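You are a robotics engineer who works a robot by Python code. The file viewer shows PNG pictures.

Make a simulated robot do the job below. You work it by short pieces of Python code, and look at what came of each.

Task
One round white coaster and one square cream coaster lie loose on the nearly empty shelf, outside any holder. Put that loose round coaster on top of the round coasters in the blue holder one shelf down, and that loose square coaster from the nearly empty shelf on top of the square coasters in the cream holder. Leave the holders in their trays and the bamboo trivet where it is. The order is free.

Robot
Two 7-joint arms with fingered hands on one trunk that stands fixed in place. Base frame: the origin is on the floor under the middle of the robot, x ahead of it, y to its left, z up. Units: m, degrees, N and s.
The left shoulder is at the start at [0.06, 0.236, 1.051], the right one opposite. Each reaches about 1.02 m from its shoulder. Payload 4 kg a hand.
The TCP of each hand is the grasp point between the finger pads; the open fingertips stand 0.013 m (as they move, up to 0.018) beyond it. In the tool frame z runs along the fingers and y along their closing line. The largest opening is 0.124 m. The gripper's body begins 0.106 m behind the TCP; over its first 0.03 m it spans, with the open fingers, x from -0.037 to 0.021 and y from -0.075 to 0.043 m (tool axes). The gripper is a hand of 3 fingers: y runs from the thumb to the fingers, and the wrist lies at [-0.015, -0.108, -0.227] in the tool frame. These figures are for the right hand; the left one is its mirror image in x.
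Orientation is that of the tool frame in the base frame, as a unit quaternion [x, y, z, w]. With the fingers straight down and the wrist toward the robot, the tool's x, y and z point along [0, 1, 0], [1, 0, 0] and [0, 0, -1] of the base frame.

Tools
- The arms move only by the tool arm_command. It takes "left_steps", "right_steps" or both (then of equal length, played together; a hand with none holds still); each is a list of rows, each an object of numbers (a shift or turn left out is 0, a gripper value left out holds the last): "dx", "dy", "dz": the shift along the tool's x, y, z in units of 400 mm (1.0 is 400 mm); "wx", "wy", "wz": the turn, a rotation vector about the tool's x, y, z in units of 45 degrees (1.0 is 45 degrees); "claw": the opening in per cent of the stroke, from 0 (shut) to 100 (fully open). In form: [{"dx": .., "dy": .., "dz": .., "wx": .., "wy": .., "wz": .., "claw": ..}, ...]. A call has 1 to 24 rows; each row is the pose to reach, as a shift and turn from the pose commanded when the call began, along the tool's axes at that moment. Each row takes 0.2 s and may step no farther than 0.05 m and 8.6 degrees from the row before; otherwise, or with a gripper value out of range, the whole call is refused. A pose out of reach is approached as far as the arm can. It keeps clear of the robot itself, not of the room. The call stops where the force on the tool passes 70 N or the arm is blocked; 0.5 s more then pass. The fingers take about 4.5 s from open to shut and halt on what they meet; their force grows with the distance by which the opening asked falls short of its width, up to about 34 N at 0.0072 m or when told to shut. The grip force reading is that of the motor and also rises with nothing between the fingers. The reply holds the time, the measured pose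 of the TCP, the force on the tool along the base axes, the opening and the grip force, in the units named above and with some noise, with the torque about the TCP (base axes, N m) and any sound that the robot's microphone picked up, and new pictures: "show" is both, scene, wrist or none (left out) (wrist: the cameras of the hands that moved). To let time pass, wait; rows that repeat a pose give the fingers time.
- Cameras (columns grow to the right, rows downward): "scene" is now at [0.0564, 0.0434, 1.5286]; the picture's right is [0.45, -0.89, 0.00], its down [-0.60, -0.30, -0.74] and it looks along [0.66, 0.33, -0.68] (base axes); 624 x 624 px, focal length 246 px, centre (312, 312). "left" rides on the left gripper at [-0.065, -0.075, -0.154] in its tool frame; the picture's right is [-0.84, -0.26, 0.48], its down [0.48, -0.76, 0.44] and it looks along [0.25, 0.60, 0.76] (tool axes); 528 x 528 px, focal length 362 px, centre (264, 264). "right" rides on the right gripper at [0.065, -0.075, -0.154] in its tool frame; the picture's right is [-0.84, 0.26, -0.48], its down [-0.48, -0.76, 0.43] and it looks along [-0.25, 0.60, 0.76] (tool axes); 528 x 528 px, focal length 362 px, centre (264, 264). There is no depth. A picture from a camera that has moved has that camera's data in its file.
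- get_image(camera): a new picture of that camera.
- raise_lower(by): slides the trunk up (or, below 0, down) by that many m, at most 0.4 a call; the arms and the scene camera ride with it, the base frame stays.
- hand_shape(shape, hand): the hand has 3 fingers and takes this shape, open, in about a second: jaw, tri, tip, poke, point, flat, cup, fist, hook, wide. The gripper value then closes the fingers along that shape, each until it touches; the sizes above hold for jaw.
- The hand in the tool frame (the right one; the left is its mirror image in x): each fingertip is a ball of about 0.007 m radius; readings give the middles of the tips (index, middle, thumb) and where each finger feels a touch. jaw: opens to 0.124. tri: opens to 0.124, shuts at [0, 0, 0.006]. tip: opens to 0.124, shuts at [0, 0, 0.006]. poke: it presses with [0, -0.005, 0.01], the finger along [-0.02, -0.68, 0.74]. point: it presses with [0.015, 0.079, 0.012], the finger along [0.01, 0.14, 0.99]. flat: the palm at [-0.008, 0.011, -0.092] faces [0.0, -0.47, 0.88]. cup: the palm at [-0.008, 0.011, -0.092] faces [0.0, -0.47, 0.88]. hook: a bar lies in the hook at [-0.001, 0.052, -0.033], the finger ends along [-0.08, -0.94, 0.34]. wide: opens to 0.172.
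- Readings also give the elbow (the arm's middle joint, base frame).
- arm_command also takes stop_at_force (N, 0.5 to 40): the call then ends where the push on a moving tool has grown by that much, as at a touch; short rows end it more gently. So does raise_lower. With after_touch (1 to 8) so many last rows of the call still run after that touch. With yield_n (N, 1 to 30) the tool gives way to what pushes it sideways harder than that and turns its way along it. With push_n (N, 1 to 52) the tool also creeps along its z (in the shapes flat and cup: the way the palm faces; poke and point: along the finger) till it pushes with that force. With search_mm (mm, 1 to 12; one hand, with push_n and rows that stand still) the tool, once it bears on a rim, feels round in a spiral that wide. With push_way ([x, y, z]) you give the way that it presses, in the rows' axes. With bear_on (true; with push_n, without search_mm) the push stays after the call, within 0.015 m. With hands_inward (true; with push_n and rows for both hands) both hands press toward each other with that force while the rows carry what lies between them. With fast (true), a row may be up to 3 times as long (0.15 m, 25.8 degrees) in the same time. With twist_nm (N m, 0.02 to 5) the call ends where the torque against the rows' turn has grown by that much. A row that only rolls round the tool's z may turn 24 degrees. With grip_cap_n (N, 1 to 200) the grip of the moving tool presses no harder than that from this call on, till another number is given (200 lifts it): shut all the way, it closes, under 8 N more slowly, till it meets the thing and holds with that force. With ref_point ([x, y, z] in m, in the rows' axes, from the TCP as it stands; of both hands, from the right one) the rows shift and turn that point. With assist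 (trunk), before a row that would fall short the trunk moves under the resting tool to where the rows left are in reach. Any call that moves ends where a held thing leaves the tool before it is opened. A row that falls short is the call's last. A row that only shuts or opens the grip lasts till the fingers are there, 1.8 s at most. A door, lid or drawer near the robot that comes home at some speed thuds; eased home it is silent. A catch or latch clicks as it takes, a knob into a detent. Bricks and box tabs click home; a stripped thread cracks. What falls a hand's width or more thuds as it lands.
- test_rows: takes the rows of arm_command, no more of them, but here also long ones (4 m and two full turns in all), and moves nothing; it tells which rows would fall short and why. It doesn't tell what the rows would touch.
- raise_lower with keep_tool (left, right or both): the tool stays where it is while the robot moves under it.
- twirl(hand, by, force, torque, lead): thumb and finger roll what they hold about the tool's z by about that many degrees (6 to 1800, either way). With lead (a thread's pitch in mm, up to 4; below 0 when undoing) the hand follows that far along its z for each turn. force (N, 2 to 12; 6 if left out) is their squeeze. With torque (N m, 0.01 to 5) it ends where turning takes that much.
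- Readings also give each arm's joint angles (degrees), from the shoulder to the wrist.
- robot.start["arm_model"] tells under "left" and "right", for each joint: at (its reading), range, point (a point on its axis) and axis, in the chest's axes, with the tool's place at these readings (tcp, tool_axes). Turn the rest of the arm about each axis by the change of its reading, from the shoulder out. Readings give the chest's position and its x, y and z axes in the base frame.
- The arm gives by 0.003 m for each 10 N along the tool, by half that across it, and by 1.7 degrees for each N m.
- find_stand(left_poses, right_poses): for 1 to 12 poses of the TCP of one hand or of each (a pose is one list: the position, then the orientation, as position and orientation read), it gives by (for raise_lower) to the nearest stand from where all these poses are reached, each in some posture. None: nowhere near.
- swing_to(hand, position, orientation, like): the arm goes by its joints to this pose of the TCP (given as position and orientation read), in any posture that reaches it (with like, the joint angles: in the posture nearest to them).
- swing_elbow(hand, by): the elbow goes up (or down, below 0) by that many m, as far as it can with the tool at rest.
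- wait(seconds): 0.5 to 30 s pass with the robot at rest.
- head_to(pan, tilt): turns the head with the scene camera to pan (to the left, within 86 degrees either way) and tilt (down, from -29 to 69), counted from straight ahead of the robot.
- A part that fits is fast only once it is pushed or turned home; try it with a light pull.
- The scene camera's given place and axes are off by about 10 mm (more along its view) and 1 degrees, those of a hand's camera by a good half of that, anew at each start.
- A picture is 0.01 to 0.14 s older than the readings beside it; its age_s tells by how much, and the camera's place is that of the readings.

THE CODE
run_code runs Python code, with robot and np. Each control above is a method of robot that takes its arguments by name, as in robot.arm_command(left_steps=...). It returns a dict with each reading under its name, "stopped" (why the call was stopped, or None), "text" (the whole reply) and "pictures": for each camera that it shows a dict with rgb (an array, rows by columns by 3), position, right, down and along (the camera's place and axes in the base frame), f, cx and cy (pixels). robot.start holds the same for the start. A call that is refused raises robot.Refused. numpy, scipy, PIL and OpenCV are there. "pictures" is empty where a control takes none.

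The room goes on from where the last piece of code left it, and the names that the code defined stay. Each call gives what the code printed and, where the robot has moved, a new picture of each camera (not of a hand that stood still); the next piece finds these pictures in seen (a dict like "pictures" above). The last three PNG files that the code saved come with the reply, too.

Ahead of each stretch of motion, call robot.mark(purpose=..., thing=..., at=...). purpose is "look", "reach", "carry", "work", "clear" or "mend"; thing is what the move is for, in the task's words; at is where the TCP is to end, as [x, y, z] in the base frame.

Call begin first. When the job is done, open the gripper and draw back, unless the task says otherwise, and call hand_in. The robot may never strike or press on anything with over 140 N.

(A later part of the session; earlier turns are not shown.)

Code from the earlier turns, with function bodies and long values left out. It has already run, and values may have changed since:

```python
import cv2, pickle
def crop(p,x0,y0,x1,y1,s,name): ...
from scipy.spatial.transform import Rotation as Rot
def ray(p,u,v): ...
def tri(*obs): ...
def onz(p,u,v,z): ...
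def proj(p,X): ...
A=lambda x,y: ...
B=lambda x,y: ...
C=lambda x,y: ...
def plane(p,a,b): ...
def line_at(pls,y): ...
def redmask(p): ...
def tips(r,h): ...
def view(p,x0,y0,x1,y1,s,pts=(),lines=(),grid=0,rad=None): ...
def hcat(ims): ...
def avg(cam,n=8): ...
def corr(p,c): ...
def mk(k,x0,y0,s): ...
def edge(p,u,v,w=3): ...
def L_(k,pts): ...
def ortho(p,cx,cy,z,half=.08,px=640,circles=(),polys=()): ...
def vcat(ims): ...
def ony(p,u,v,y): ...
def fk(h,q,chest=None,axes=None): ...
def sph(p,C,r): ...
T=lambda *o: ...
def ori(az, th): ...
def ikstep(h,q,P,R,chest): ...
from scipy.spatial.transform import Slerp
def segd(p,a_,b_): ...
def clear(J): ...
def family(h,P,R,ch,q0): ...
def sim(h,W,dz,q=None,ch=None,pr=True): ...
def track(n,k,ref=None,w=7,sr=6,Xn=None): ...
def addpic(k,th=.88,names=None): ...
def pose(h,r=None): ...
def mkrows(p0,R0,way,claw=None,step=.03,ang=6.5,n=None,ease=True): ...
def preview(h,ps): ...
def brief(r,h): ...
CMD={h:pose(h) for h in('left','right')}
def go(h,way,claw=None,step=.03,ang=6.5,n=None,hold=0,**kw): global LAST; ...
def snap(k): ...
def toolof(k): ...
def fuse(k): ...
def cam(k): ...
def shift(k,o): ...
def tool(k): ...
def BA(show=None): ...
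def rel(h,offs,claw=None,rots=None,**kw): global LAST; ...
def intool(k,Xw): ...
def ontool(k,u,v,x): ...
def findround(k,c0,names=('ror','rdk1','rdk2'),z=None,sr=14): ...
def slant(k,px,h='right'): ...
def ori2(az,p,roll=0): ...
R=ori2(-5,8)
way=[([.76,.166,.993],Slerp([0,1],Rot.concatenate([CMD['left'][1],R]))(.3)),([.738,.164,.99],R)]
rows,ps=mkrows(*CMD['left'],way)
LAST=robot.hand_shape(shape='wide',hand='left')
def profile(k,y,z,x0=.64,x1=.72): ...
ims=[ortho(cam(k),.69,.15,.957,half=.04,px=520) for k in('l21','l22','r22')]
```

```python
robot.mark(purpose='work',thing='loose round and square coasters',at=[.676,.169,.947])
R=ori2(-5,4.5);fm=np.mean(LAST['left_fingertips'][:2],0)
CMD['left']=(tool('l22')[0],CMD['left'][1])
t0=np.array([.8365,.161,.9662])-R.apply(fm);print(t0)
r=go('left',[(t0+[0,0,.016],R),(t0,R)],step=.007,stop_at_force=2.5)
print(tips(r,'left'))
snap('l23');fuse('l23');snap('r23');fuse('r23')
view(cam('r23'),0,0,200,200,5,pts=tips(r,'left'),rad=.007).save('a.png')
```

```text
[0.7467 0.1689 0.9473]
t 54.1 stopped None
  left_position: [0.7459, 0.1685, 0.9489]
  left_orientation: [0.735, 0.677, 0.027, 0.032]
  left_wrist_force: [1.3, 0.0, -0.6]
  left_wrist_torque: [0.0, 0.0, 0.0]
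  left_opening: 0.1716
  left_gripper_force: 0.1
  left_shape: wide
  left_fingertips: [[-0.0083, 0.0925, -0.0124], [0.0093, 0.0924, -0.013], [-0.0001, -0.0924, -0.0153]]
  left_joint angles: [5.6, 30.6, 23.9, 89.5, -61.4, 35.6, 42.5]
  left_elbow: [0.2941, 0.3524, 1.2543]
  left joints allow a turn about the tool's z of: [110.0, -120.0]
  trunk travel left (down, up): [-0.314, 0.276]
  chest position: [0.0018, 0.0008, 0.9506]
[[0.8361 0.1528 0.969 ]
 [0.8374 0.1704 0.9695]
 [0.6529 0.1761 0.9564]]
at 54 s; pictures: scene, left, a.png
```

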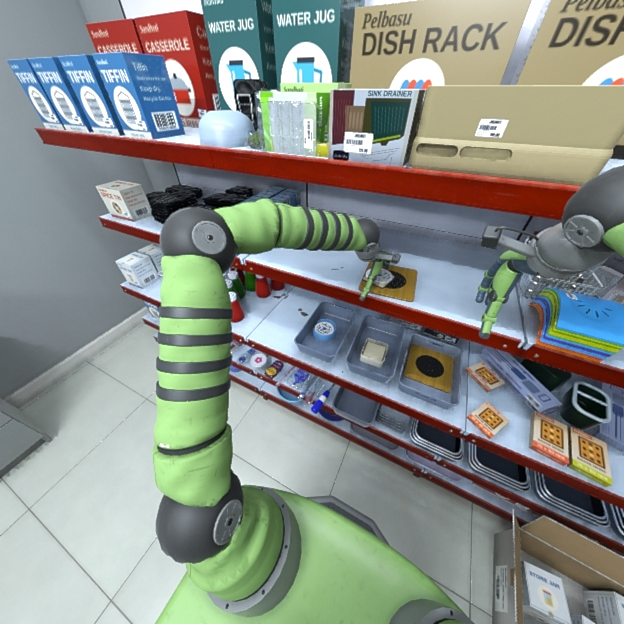

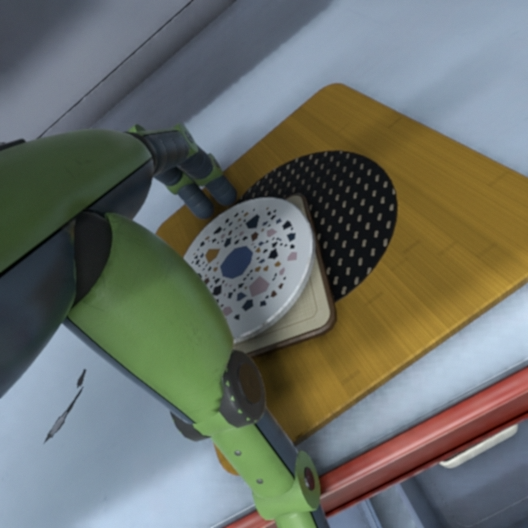

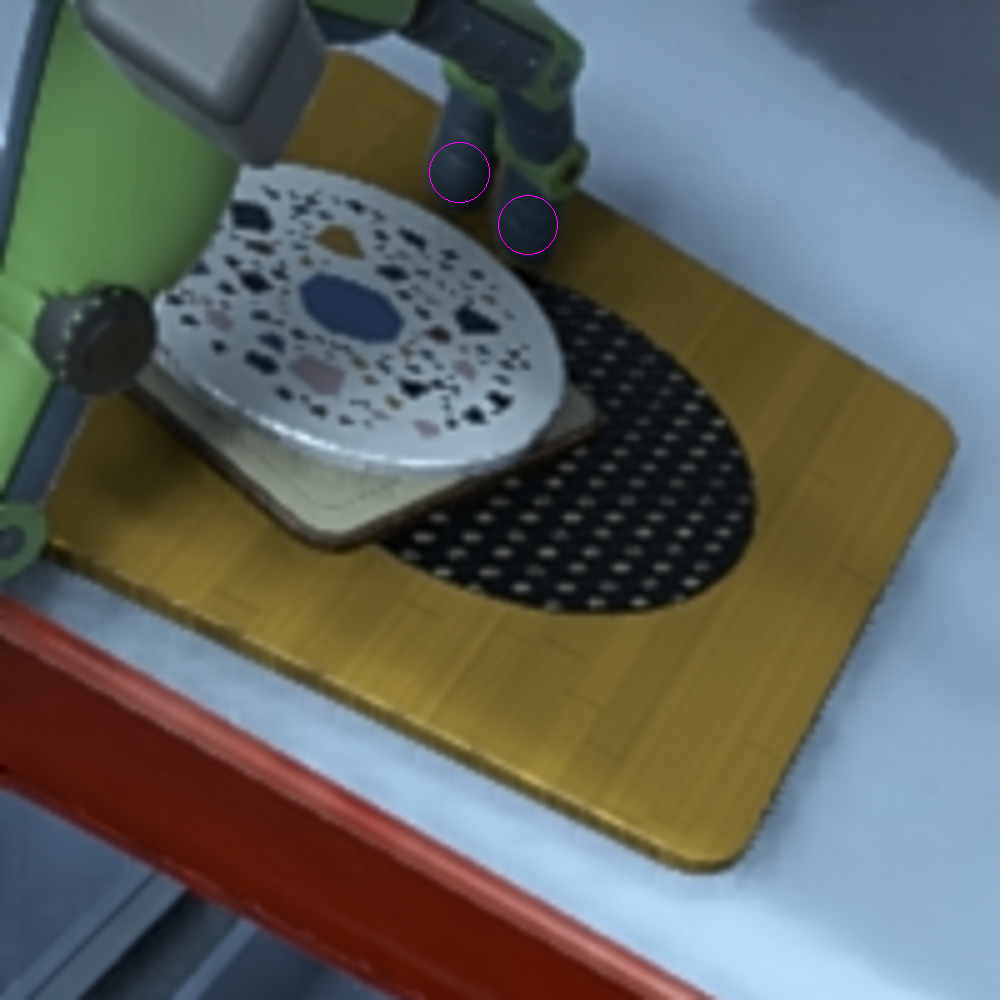

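```python
print(tool('l23')[0])
r=rel('left',[np.array(x) for x in([-.0015,0,-.0015],[-.004,0,-.003],[-.008,0,-.0033])]+[np.array([-.008-.0046*i,0,-.0033]) for i in range(1,8)],stop_at_force=3)
print(tips(r,'left'))
snap('l24');fuse('l24');snap('r24');fuse('r24')
hcat([ortho(cam('l24'),.75,.15,.9666,half=.09,px=810),ortho(cam('r24'),.75,.15,.9666,half=.09,px=810)]).save('b.png')
```

```text
[0.7457 0.1686 0.9486]
t 56.6 stopped None
  left_position: [0.7088, 0.1684, 0.9428]
  left_orientation: [0.736, 0.676, 0.027, 0.032]
  left_wrist_force: [-0.2, -0.4, 0.5]
  left_wrist_torque: [0.0, 0.0, -0.04]
  left_opening: 0.1716
  left_gripper_force: 0.0
  left_shape: wide
  left_fingertips: [[-0.0083, 0.0925, -0.0124], [0.0081, 0.0941, -0.0133], [-0.0001, -0.0924, -0.0153]]
  left_touch: [-, [0.0111, 0.0911, -0.0087], -]
  left_joint angles: [5.1, 25.4, 22.3, 98.0, -63.4, 32.5, 47.4]
  left_elbow: [0.264, 0.3555, 1.2719]
  left joints allow a turn about the tool's z of: [130.0, -140.0]
  trunk travel left (down, up): [-0.314, 0.276]
  chest position: [0.0016, 0.0008, 0.9506]
[[0.7989 0.1525 0.9629]
 [0.8018 0.1687 0.9639]
 [0.6158 0.1763 0.9503]]
at 57 s; pictures: scene, left, b.png
```

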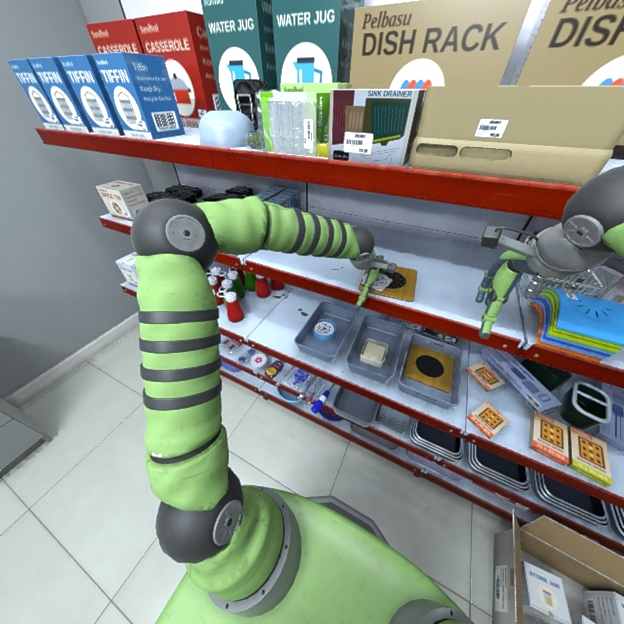

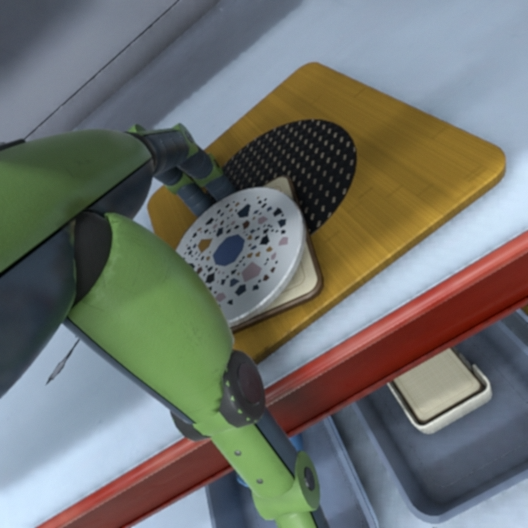

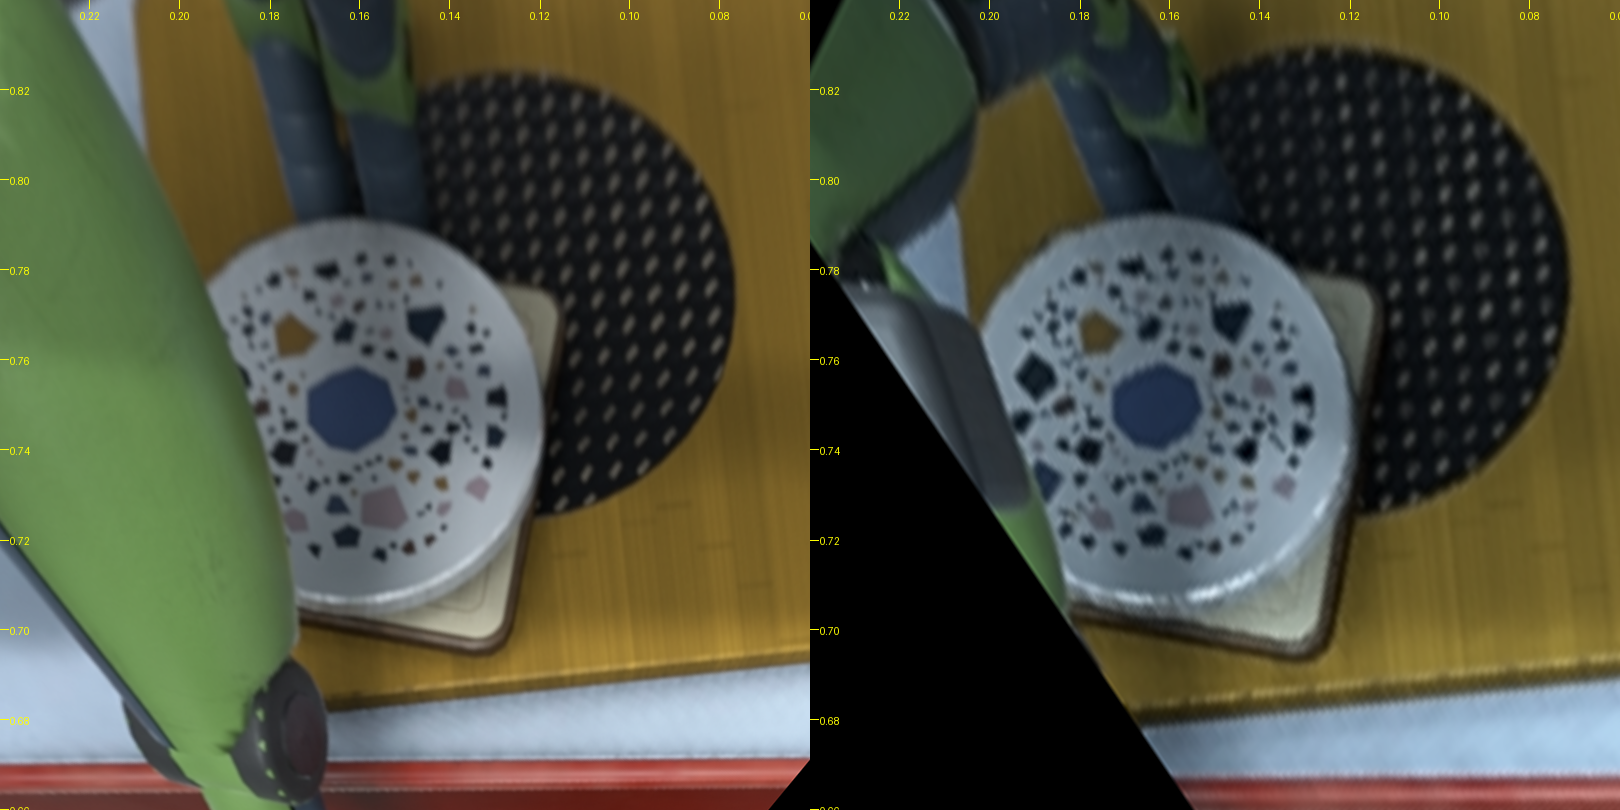

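```python
r=rel('left',[np.array([-.001,0,.0012])]+[np.array([-t,0,.0013]) for t in(.005,.0098,.0146,.0194,.0242,.0285,.0315,.033)],stop_at_force=3)
print(tips(r,'left'))
snap('l25');fuse('l25');snap('r25');fuse('r25')
hcat([ortho(cam('l25'),.74,.15,.9666,half=.09,px=810),ortho(cam('r25'),.74,.15,.9666,half=.09,px=810)]).save('b.png')
hcat([ortho(cam('l25'),.76,.112,.62,half=.08,px=800),ortho(cam('r25'),.76,.112,.62,half=.08,px=800)]).save('c.png')
```

```text
t 58.8 stopped None
  left_position: [0.6758, 0.1686, 0.9464]
  left_orientation: [0.736, 0.676, 0.027, 0.032]
  left_wrist_force: [0.0, 0.1, 0.4]
  left_wrist_torque: [-0.02, -0.04, 0.04]
  left_opening: 0.1716
  left_gripper_force: 0.2
  left_shape: wide
  left_fingertips: [[-0.0083, 0.0925, -0.0124], [0.009, 0.0923, -0.0128], [-0.0001, -0.0924, -0.0153]]
  left_joint angles: [4.6, 20.9, 21.6, 104.2, -64.4, 31.1, 50.6]
  left_elbow: [0.2374, 0.3584, 1.2882]
  left joints allow a turn about the tool's z of: [150.0, -160.0]
  trunk travel left (down, up): [-0.314, 0.276]
  chest position: [0.0015, 0.0008, 0.9506]
[[0.7659 0.1527 0.9665]
 [0.7671 0.1699 0.9668]
 [0.5828 0.1765 0.9539]]
at 59 s; pictures: scene, left, b.png, c.png
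```

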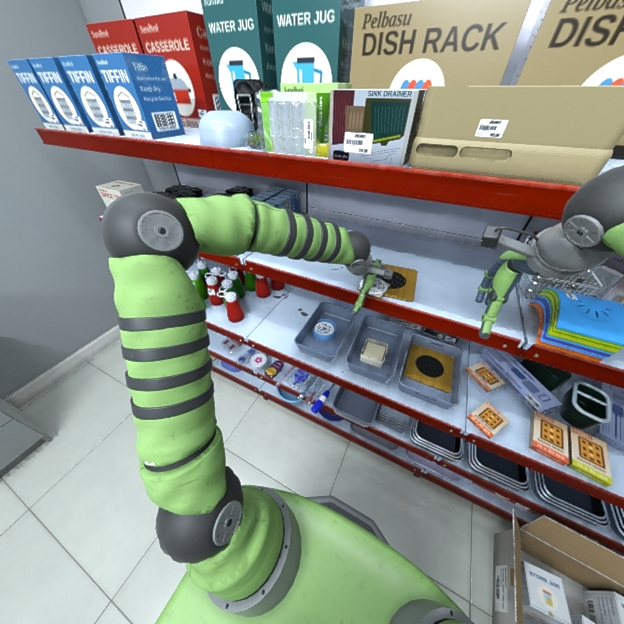

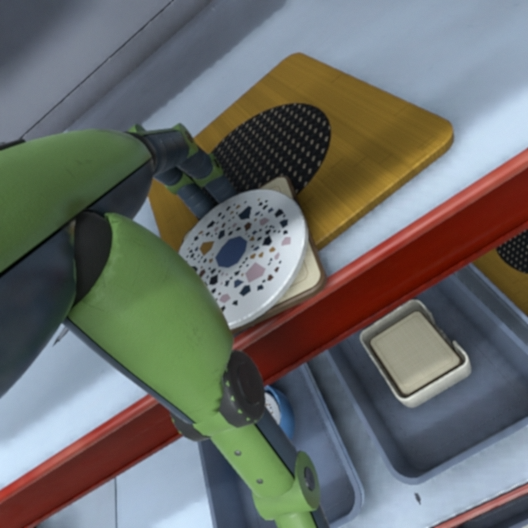

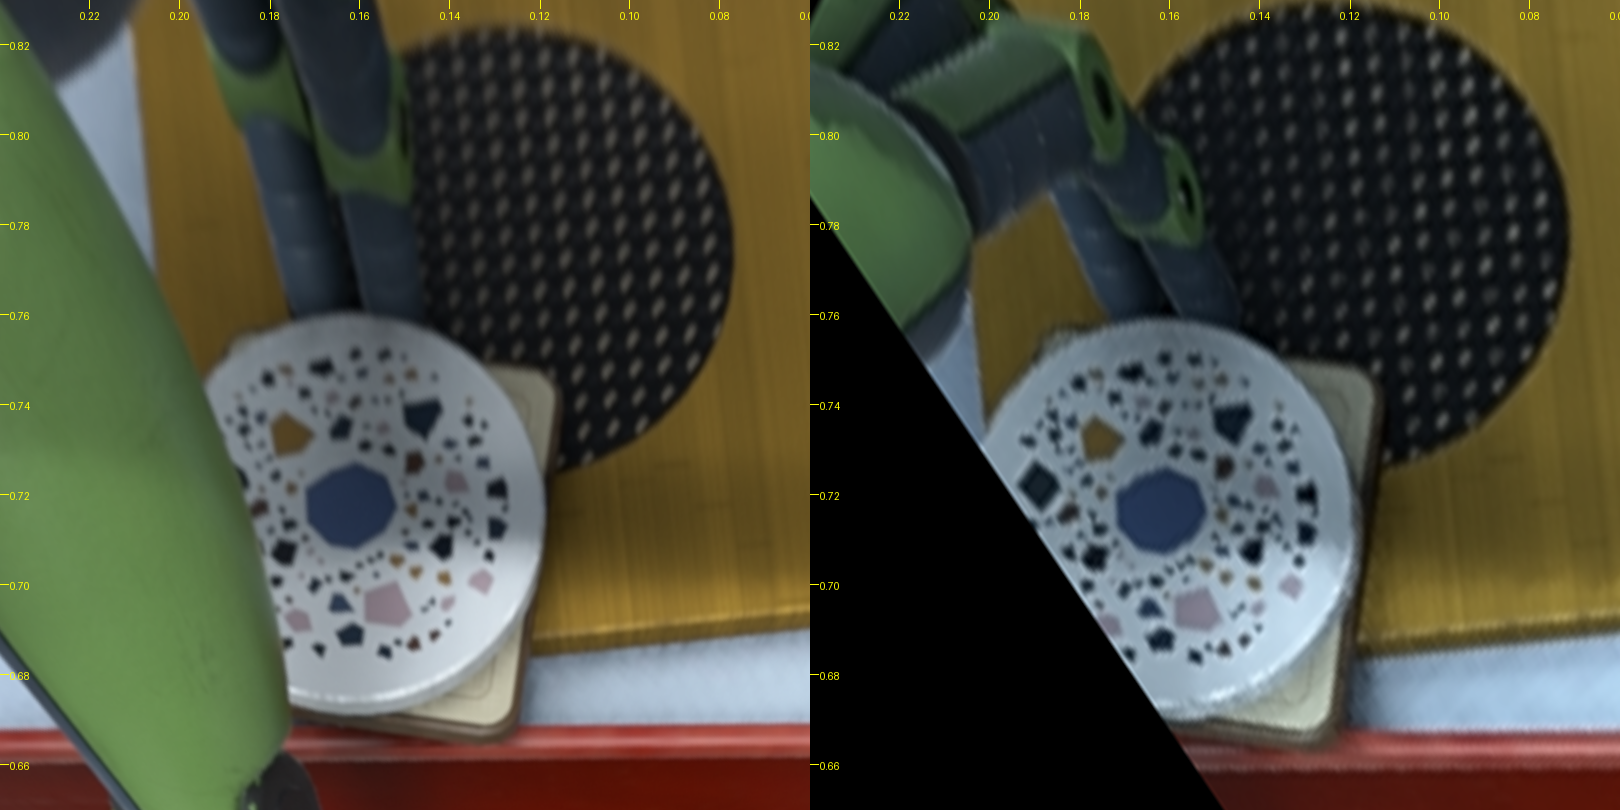

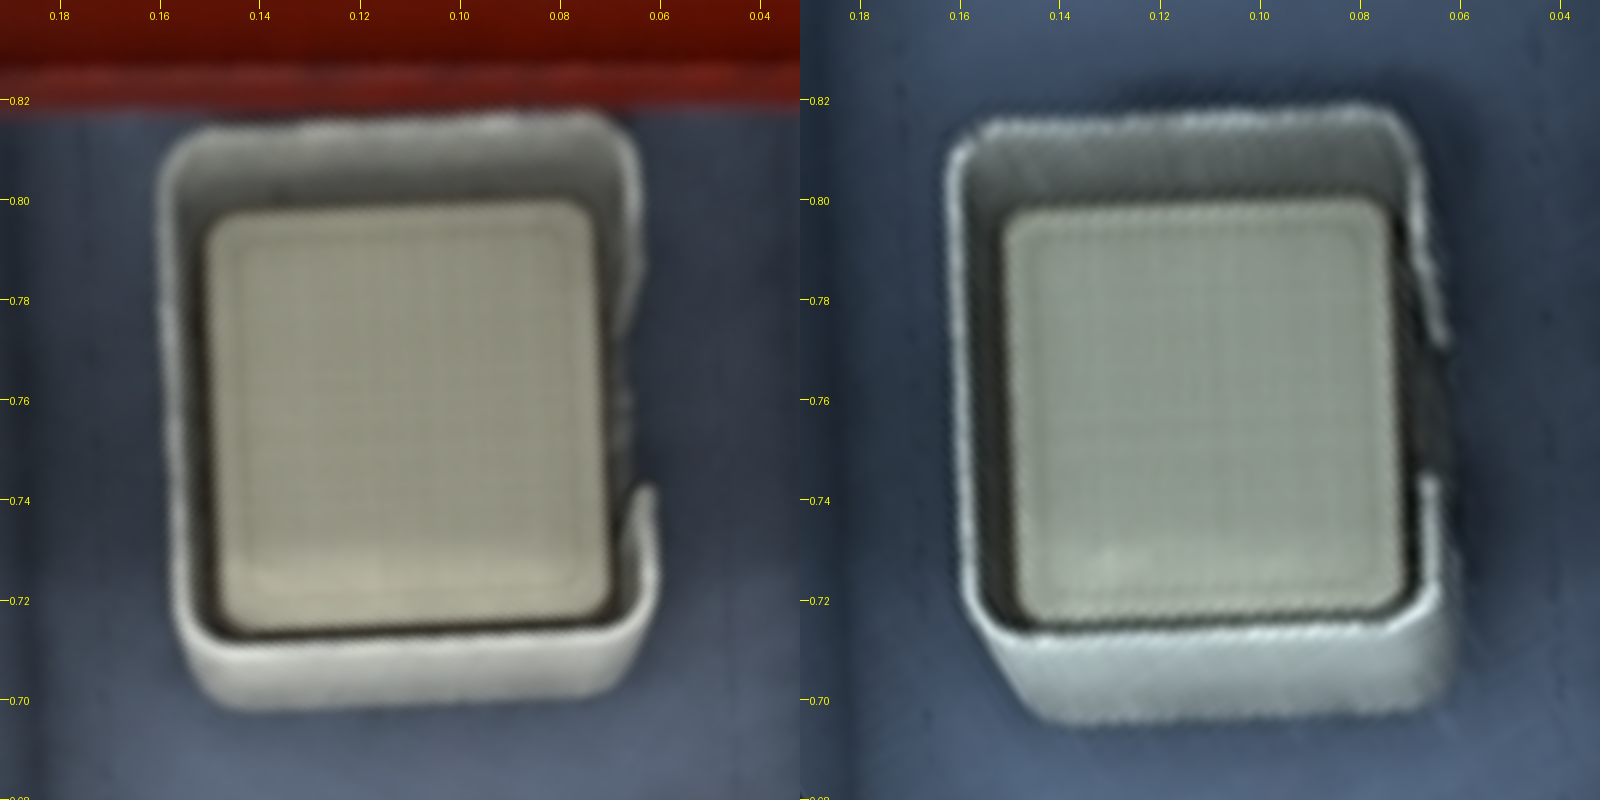

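```python
robot.mark(purpose='reach',thing='loose round white coaster',at=[.713,.1625,.9655])
o=np.array([.713,.1627,.9662])-tool('l25')[0];print(o)
YP=Rot.from_euler('z',-5,degrees=True).apply([0,-1,0])
ts=[.1,.25,.42,.58,.72,.84,.93,.98,1,1]
r=rel('left',[o*t+[0,0,.003*np.sin(np.pi*t)] for t in ts],claw=[100,100]+[63]*8,rots=[YP*4.7*t for t in ts])
print(tips(r,'left'))
snap('l26');fuse('l26');snap('r26');fuse('r26');print(tool('l26')[0])
hcat([view(cam('l26'),140,200,400,528,3,grid=20),view(cam('r26'),0,0,140,180,5,pts=tips(r,'left'),rad=.007)]).save('a.png')
```

```text
[ 0.0375 -0.006   0.0201]
t 61.0 stopped None
  left_position: [0.7101, 0.1626, 0.9654]
  left_orientation: [0.734, 0.675, 0.052, 0.057]
  left_wrist_force: [0.3, -0.2, 0.0]
  left_wrist_torque: [0.01, 0.0, 0.01]
  left_opening: 0.1091
  left_gripper_force: 0.0
  left_shape: wide
  left_fingertips: [[-0.0082, 0.0609, 0.0058], [0.0087, 0.0607, 0.0051], [0.0005, -0.0619, 0.0039]]
  left_joint angles: [2.7, 23.3, 20.6, 99.2, -67.1, 30.4, 51.8]
  left_elbow: [0.2542, 0.3521, 1.2813]
  left joints allow a turn about the tool's z of: [140.0, -150.0]
  trunk travel left (down, up): [-0.314, 0.276]
  chest position: [0.0016, 0.0007, 0.9506]
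[[0.7703 0.1493 0.969 ]
 [0.7714 0.1662 0.9697]
 [0.6498 0.1682 0.952 ]]
[0.7101 0.1626 0.9655]
at 61 s; pictures: scene, left, a.png
```

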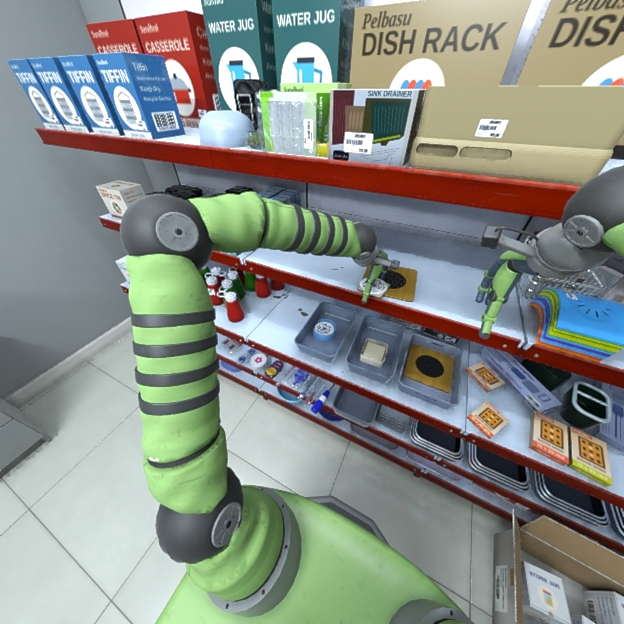

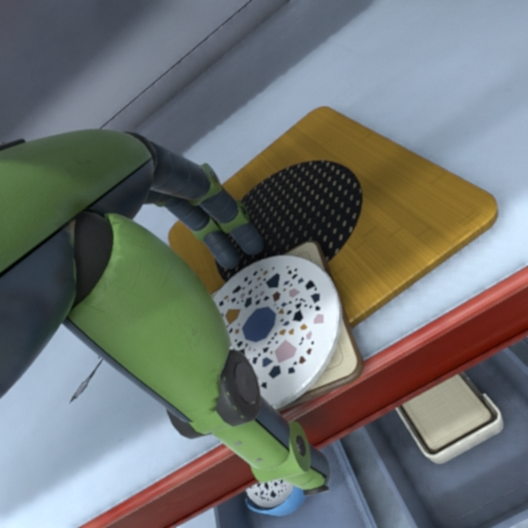

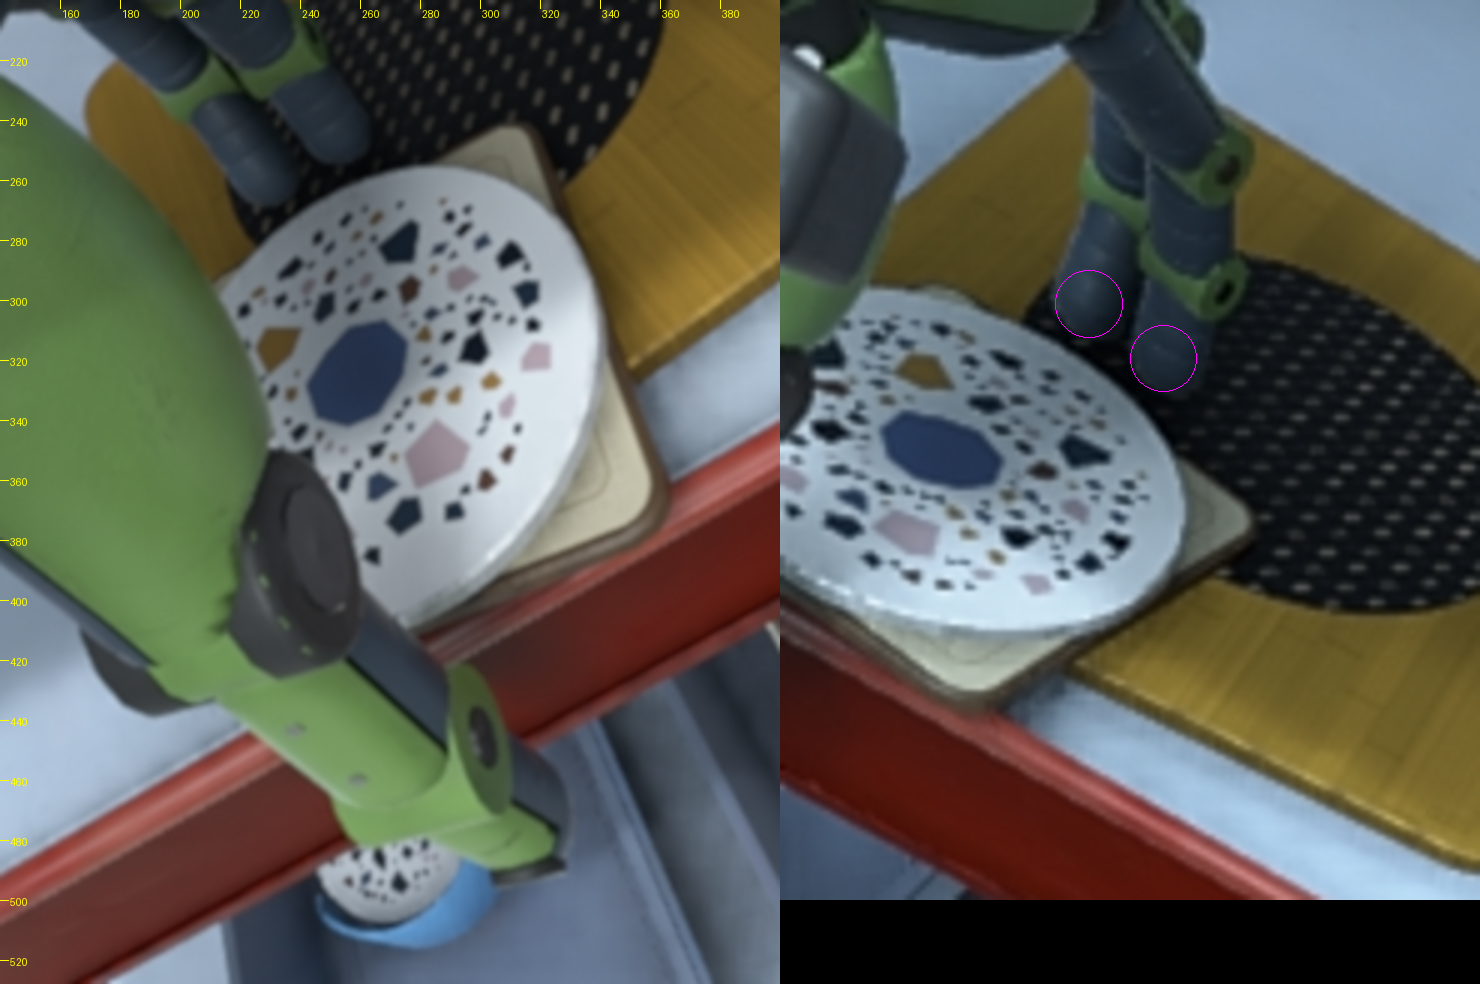

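```python
o=np.array([.002,0,.0006])
r=rel('left',[o,o,o],claw=[63,63,40],grip_cap_n=4)
print(tips(r,'left'))
def touches(h='left'):
    P,R_=pose(h);print([None if t is None or isinstance(t,str) else (P+R_.apply(t)).round(4) for t in LAST.get(h+'_touch',[])])
touches()
snap('l27');fuse('l27');snap('r27');fuse('r27');print(tool('l27')[0])
hcat([view(cam('l27'),140,200,400,528,3,grid=20),view(cam('r27'),0,0,140,180,5,pts=tips(r,'left'),rad=.007)]).save('a.png')
```

```text
t 62.6 stopped None
  left_position: [0.7141, 0.1618, 0.9669]
  left_orientation: [0.734, 0.675, 0.052, 0.057]
  left_wrist_force: [0.0, -0.7, 2.2]
  left_mean force: [-0.08, 0.07, 0.8]
  left_wrist_torque: [-0.01, 0.05, -0.01]
  left_opening: 0.086
  left_gripper_force: 3.8
  left_shape: wide
  left_fingertips: [[-0.0089, 0.0464, 0.0053], [0.0096, 0.0468, 0.0046], [0.0005, -0.0552, 0.0052]]
  left_touch: [[-0.0078, 0.0408, 0.0067], [0.0085, 0.0426, 0.0065], [-0.0005, -0.0425, -0.0052]]
  left_joint angles: [2.8, 23.6, 20.8, 98.5, -66.6, 30.7, 51.2]
  left_elbow: [0.253, 0.353, 1.2826]
  left joints allow a turn about the tool's z of: [140.0, -140.0]
  trunk travel left (down, up): [-0.314, 0.276]
  chest position: [0.0015, 0.0007, 0.9507]
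[[0.7599 0.149  0.9688]
 [0.7617 0.1674 0.9695]
 [0.6606 0.1668 0.9533]]
[array([0.7546, 0.1506, 0.9666]), array([0.7578, 0.1667, 0.967 ]), array([0.6714, 0.1649, 0.9655])]
[0.7136 0.1617 0.967 ]
at 63 s; pictures: scene, left, a.png
```

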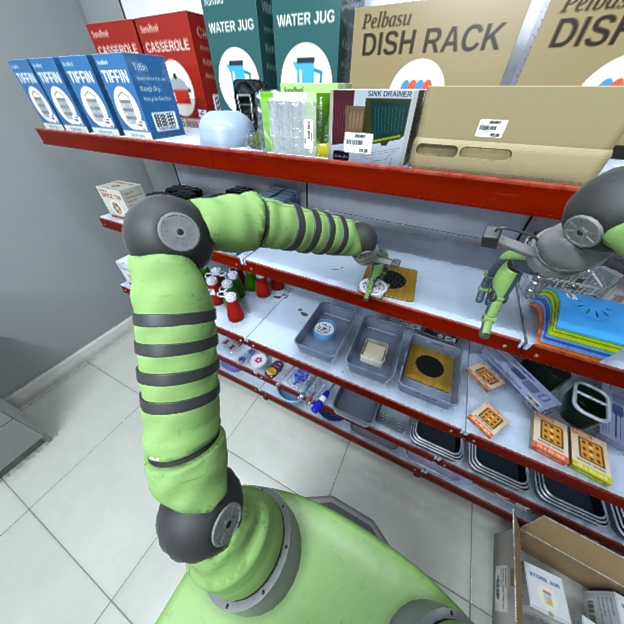

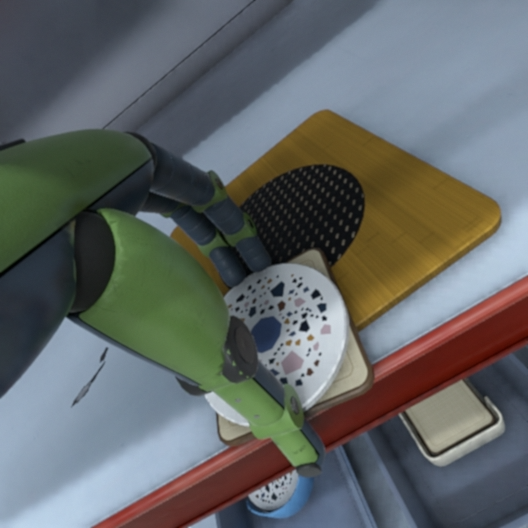

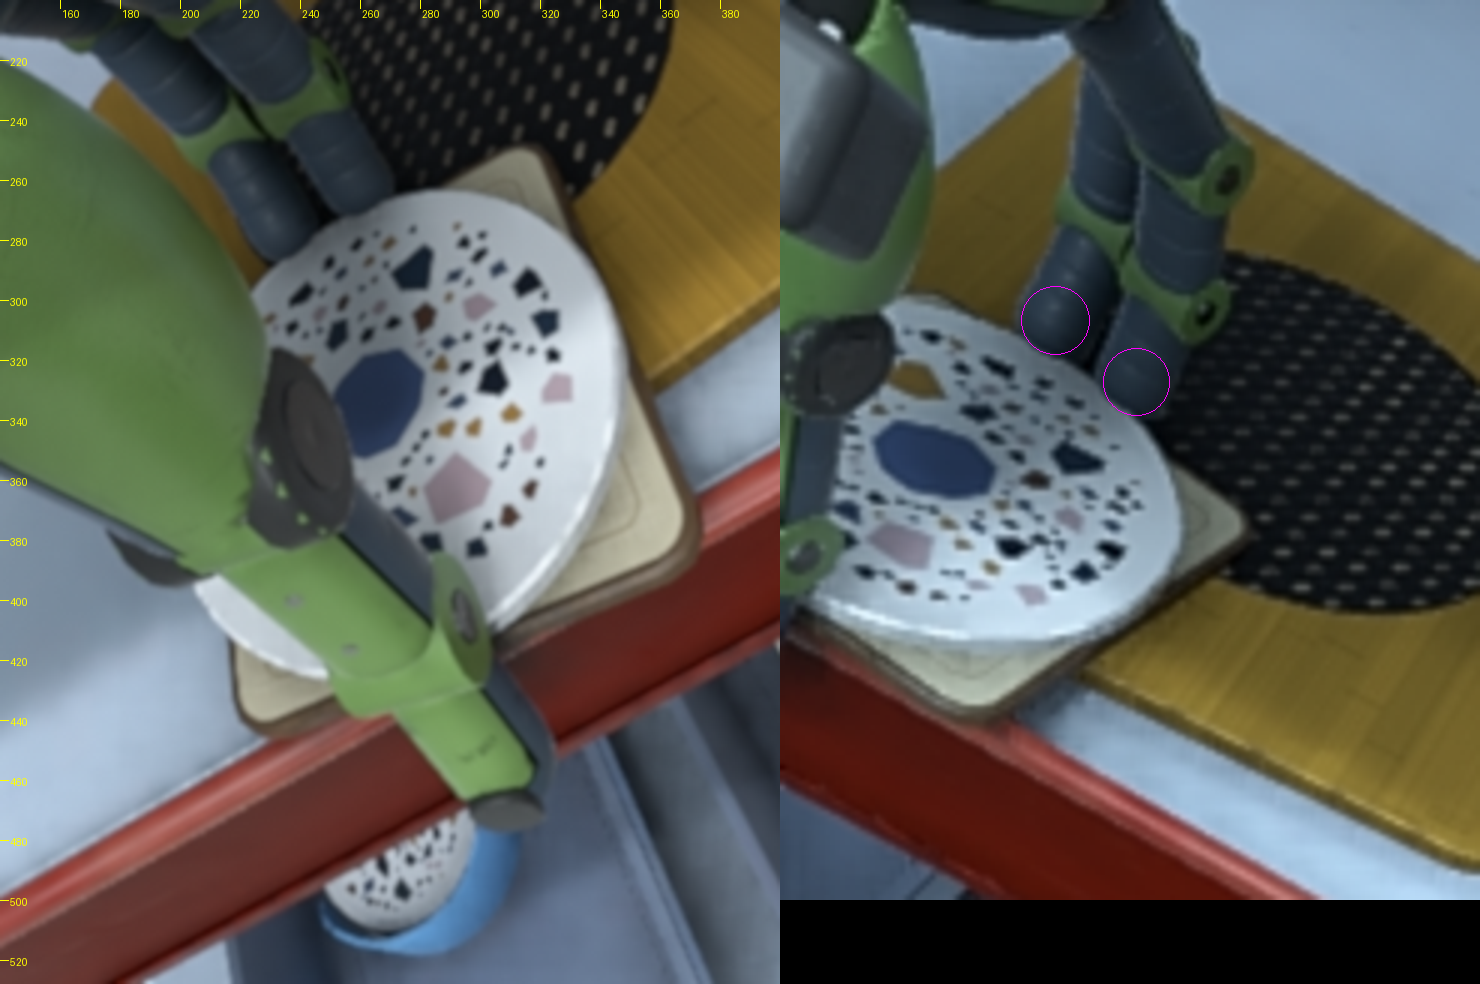

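```python
robot.mark(purpose='carry',thing='loose round white coaster',at=[.778,.35,.645])
r=rel('left',[np.array([0,0,t]) for t in(.001,.003,.006,.0085,.010)])
touches()
snap('l28');fuse('l28');snap('r28');fuse('r28');print(tool('l28')[0])
hcat([view(cam('l28'),140,200,400,528,3,grid=20),view(cam('r28'),0,0,140,180,5,pts=tips(r,'left'),rad=.007)]).save('a.png')
```

```text
t 64.2 stopped None
  left_position: [0.7136, 0.161, 0.9764]
  left_orientation: [0.734, 0.674, 0.054, 0.062]
  left_wrist_force: [-0.5, -0.2, 0.9]
  left_wrist_torque: [0.03, 0.0, 0.02]
  left_opening: 0.0803
  left_gripper_force: 3.6
  left_shape: wide
  left_fingertips: [[-0.0082, 0.0402, 0.0053], [0.009, 0.0423, 0.0039], [-0.0001, -0.0499, 0.0045]]
  left_joint angles: [2.8, 23.0, 21.0, 98.4, -66.1, 30.7, 50.7]
  left_elbow: [0.2513, 0.3535, 1.281]
  left joints allow a turn about the tool's z of: [140.0, -140.0]
  trunk travel left (down, up): [-0.314, 0.276]
  chest position: [0.0016, 0.0008, 0.9506]
[]
[0.7134 0.161  0.9761]
at 65 s; pictures: scene, left, a.png
```

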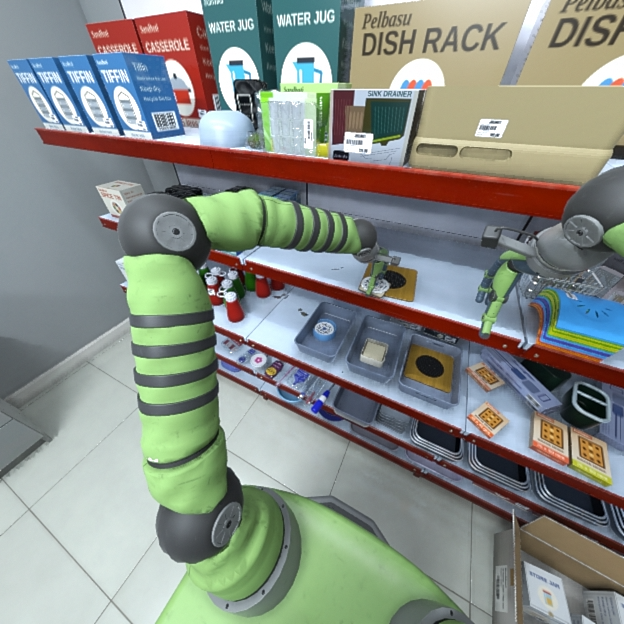

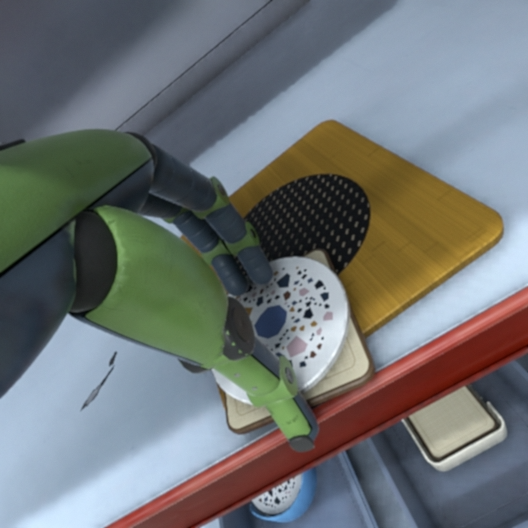

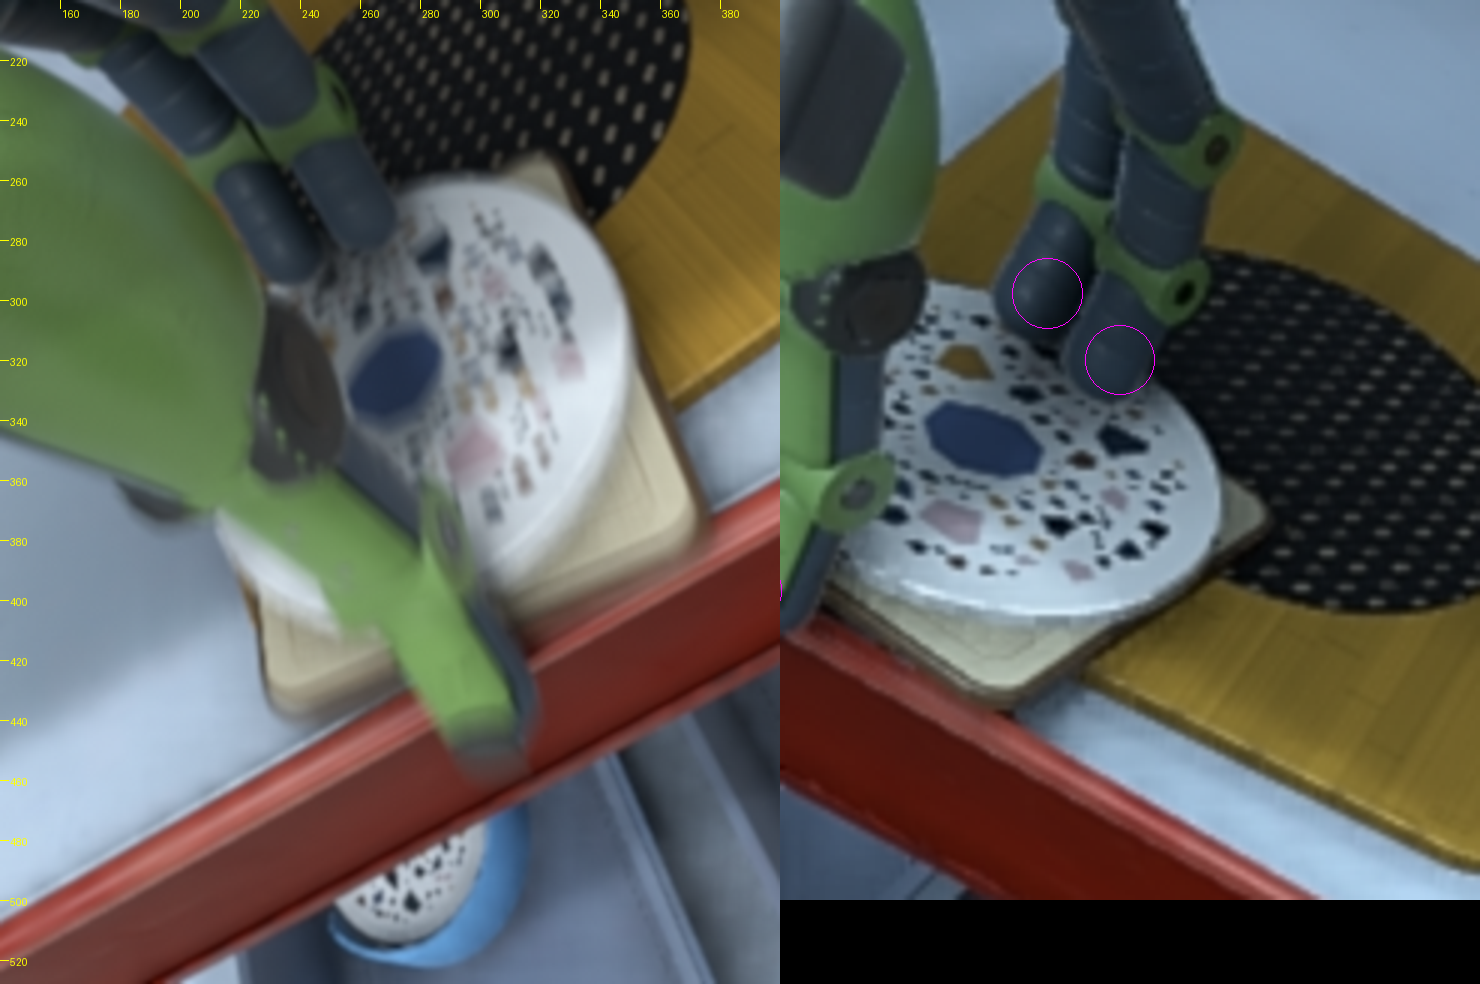

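```python
snap('l29');fuse('l29');snap('r29');fuse('r29')
hcat([ortho(cam('l29'),.73,.15,.9666,half=.08,px=800),ortho(cam('l29'),.73,.15,.962,half=.08,px=800)]).save('b.png')
def sup(az,s=35):
    z=np.array([np.cos(np.radians(s)),0,-np.sin(np.radians(s))]);y=np.array([-np.sin(np.radians(s)),0,-np.cos(np.radians(s))])
    return Rot.from_euler('z',az,degrees=True)*Rot.from_matrix(np.array([np.cross(y,z),y,z]).T)
HA=np.array([0,.603,.798])
R0=CMD['left'][1];R1=sup(0)
def turn(R0,R1,ang,t):
    E=R1*(R0*Rot.from_rotvec(HA*np.radians(ang))).inv()
    return Rot.from_rotvec(E.as_rotvec()*t)*R0*Rot.from_rotvec(HA*np.radians(ang*t))
for ang in(180,-180):
    print(ang)
    W=[pose('left'),([.58,.2,1.0],R0)]+[([.57,.2,.99],turn(R0,R1,ang,t)) for t in(.33,.66,1)]+[([.665,.16,.968],R1),([.57,.2,.98],R1),([.57,.35,.98],R1),([.745,.35,.655+.3],R1),([.72,.11,.655+.3],R1)]
    sim('left',W,0,q=LAST['left_joint angles'],ch=np.array(LAST['chest position']))
```

```text
180
[0.58, 0.2, 1.0] [  8.   2.  22. 119. -57.  26.  47.] [0.11 0.36 1.33] [0.439 0.227 1.207] [0.182 0.216 0.319 0.284]
[0.57, 0.2, 0.99] [  6.   8.  29. 116. -54.  38. -10.] [0.15 0.36 1.32] [0.452 0.172 1.21 ] [0.182 0.213 0.314 0.279]
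[0.57, 0.2, 0.99] [  9.   9.  35. 117. -48.  46. -69.] [0.16 0.36 1.32] [0.445 0.153 1.203] [0.201 0.225 0.314 0.28 ]
[0.57, 0.2, 0.99] [  18.    7.   40.  118.  -37.   53. -140.] [0.14 0.37 1.32] [0.446 0.185 1.208] [0.202 0.222 0.32  0.288]
[0.665, 0.16, 0.968] [  11.   24.   38.  103.  -48.   58. -133.] [0.25 0.37 1.28] [0.541 0.145 1.186] [0.124 0.16  0.248 0.209]
[0.57, 0.2, 0.98] [  19.    7.   40.  119.  -39.   52. -139.] [0.14 0.37 1.32] [0.446 0.185 1.198] [0.206 0.227 0.313 0.281]
[0.57, 0.35, 0.98] [  33.   -0.   31.  117.  -26.   47. -170.] [0.1  0.37 1.33] [0.446 0.335 1.198] [0.206 0.227 0.313 0.281]
[0.745, 0.35, 0.9550000000000001] [  23.   27.   30.   87.  -41.   57. -162.] [0.26 0.41 1.25] [0.621 0.335 1.173] [0.087 0.137 0.21  0.164]
[0.72, 0.11, 0.9550000000000001] [  -1.   34.   29.   91.  -49.   60. -133.] [0.31 0.32 1.25] [0.596 0.095 1.173] [0.096 0.144 0.215 0.171]
-180
[0.58, 0.2, 1.0] [  8.   2.  22. 119. -57.  26.  47.] [0.11 0.36 1.33] [0.439 0.227 1.207] [0.182 0.216 0.319 0.284]
[0.57, 0.2, 0.99] [ 10.   1.  19. 121. -42.  29.  91.] [0.1  0.37 1.33] [0.436 0.26  1.194] [0.204 0.235 0.311 0.278]
[0.57, 0.2, 0.99] [  8.   0.  20. 123. -38.  38. 150.] [0.1  0.36 1.33] [0.424 0.243 1.19 ] [0.225 0.25  0.318 0.288]
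[0.57, 0.2, 0.99] [  2.   6.  23. 118. -35.  52. 218.] [0.14 0.36 1.32] [0.446 0.185 1.208] [0.202 0.222 0.32  0.288]
[0.665, 0.16, 0.968] [ -1.  22.  22. 103. -42.  54. 222.] [0.24 0.34 1.29] [0.541 0.145 1.186] [0.124 0.16  0.248 0.209]
[0.57, 0.2, 0.98] [  3.   6.  23. 119. -36.  50. 219.] [0.14 0.36 1.32] [0.446 0.185 1.198] [0.206 0.227 0.313 0.281]
[0.57, 0.35, 0.98] [ 15.  -0.  13. 117. -26.  47. 191.] [0.1  0.37 1.32] [0.446 0.335 1.198] [0.206 0.227 0.313 0.281]
[0.745, 0.35, 0.9550000000000001] [ 12.  25.  14.  87. -31.  53. 192.] [0.26 0.38 1.26] [0.621 0.335 1.173] [0.086 0.136 0.21  0.164]
[0.72, 0.11, 0.9550000000000001] [-11.  32.  14.  91. -40.  55. 222.] [0.29 0.29 1.27] [0.596 0.095 1.173] [0.096 0.144 0.215 0.171]
at 65 s; pictures: b.png
```

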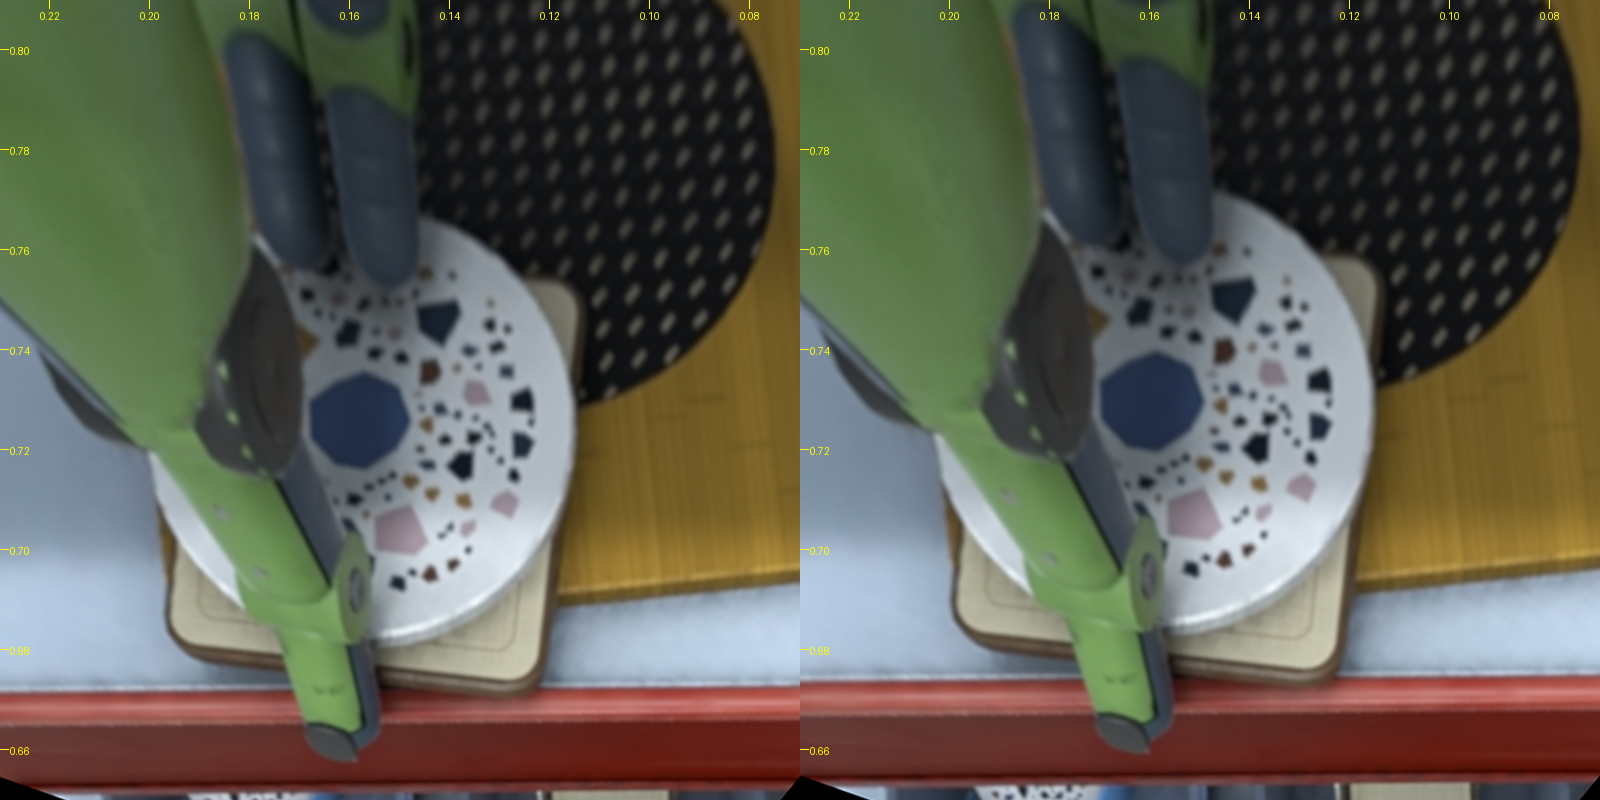

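```python
robot.mark(purpose='mend',thing='loose round white coaster',at=[.6805,.1635,.966])
print(tool('l29')[0])
o=np.array([.002,.0025,-.0088])
offs=[o*[t,t,0] for t in(.2,.4,.6,.8,1,1)]+[o*[1,1,t] for t in(.3,.7,1)]+[o+[-t,0,0] for t in(.003,.007,.011,.015,.018)]
r=rel('left',offs,claw=66)
print(tips(r,'left'))
snap('l30');fuse('l30')
hcat([ortho(cam('l30'),.72,.15,.9666,half=.08,px=800),ortho(cam('l30'),.72,.15,.962,half=.08,px=800)]).save('b.png')
```

```text
[0.7134 0.161  0.9761]
t 69.1 stopped None
  left_position: [0.6969, 0.1648, 0.9694]
  left_orientation: [0.734, 0.674, 0.054, 0.062]
  left_wrist_force: [0.0, -0.6, 0.4]
  left_wrist_torque: [0.04, 0.01, 0.01]
  left_opening: 0.1131
  left_gripper_force: 0.0
  left_shape: wide
  left_fingertips: [[-0.0079, 0.0636, 0.0047], [0.0084, 0.0645, 0.0046], [0.0002, -0.0643, 0.0044]]
  left_joint angles: [2.4, 21.0, 19.8, 102.2, -67.9, 28.9, 53.5]
  left_elbow: [0.2401, 0.3554, 1.2907]
  left joints allow a turn about the tool's z of: [150.0, -150.0]
  trunk travel left (down, up): [-0.314, 0.276]
  chest position: [0.0016, 0.0008, 0.9506]
[[0.7595 0.1515 0.9752]
 [0.7618 0.1677 0.9754]
 [0.6344 0.1703 0.9545]]
at 69 s; pictures: scene, left, b.png
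```

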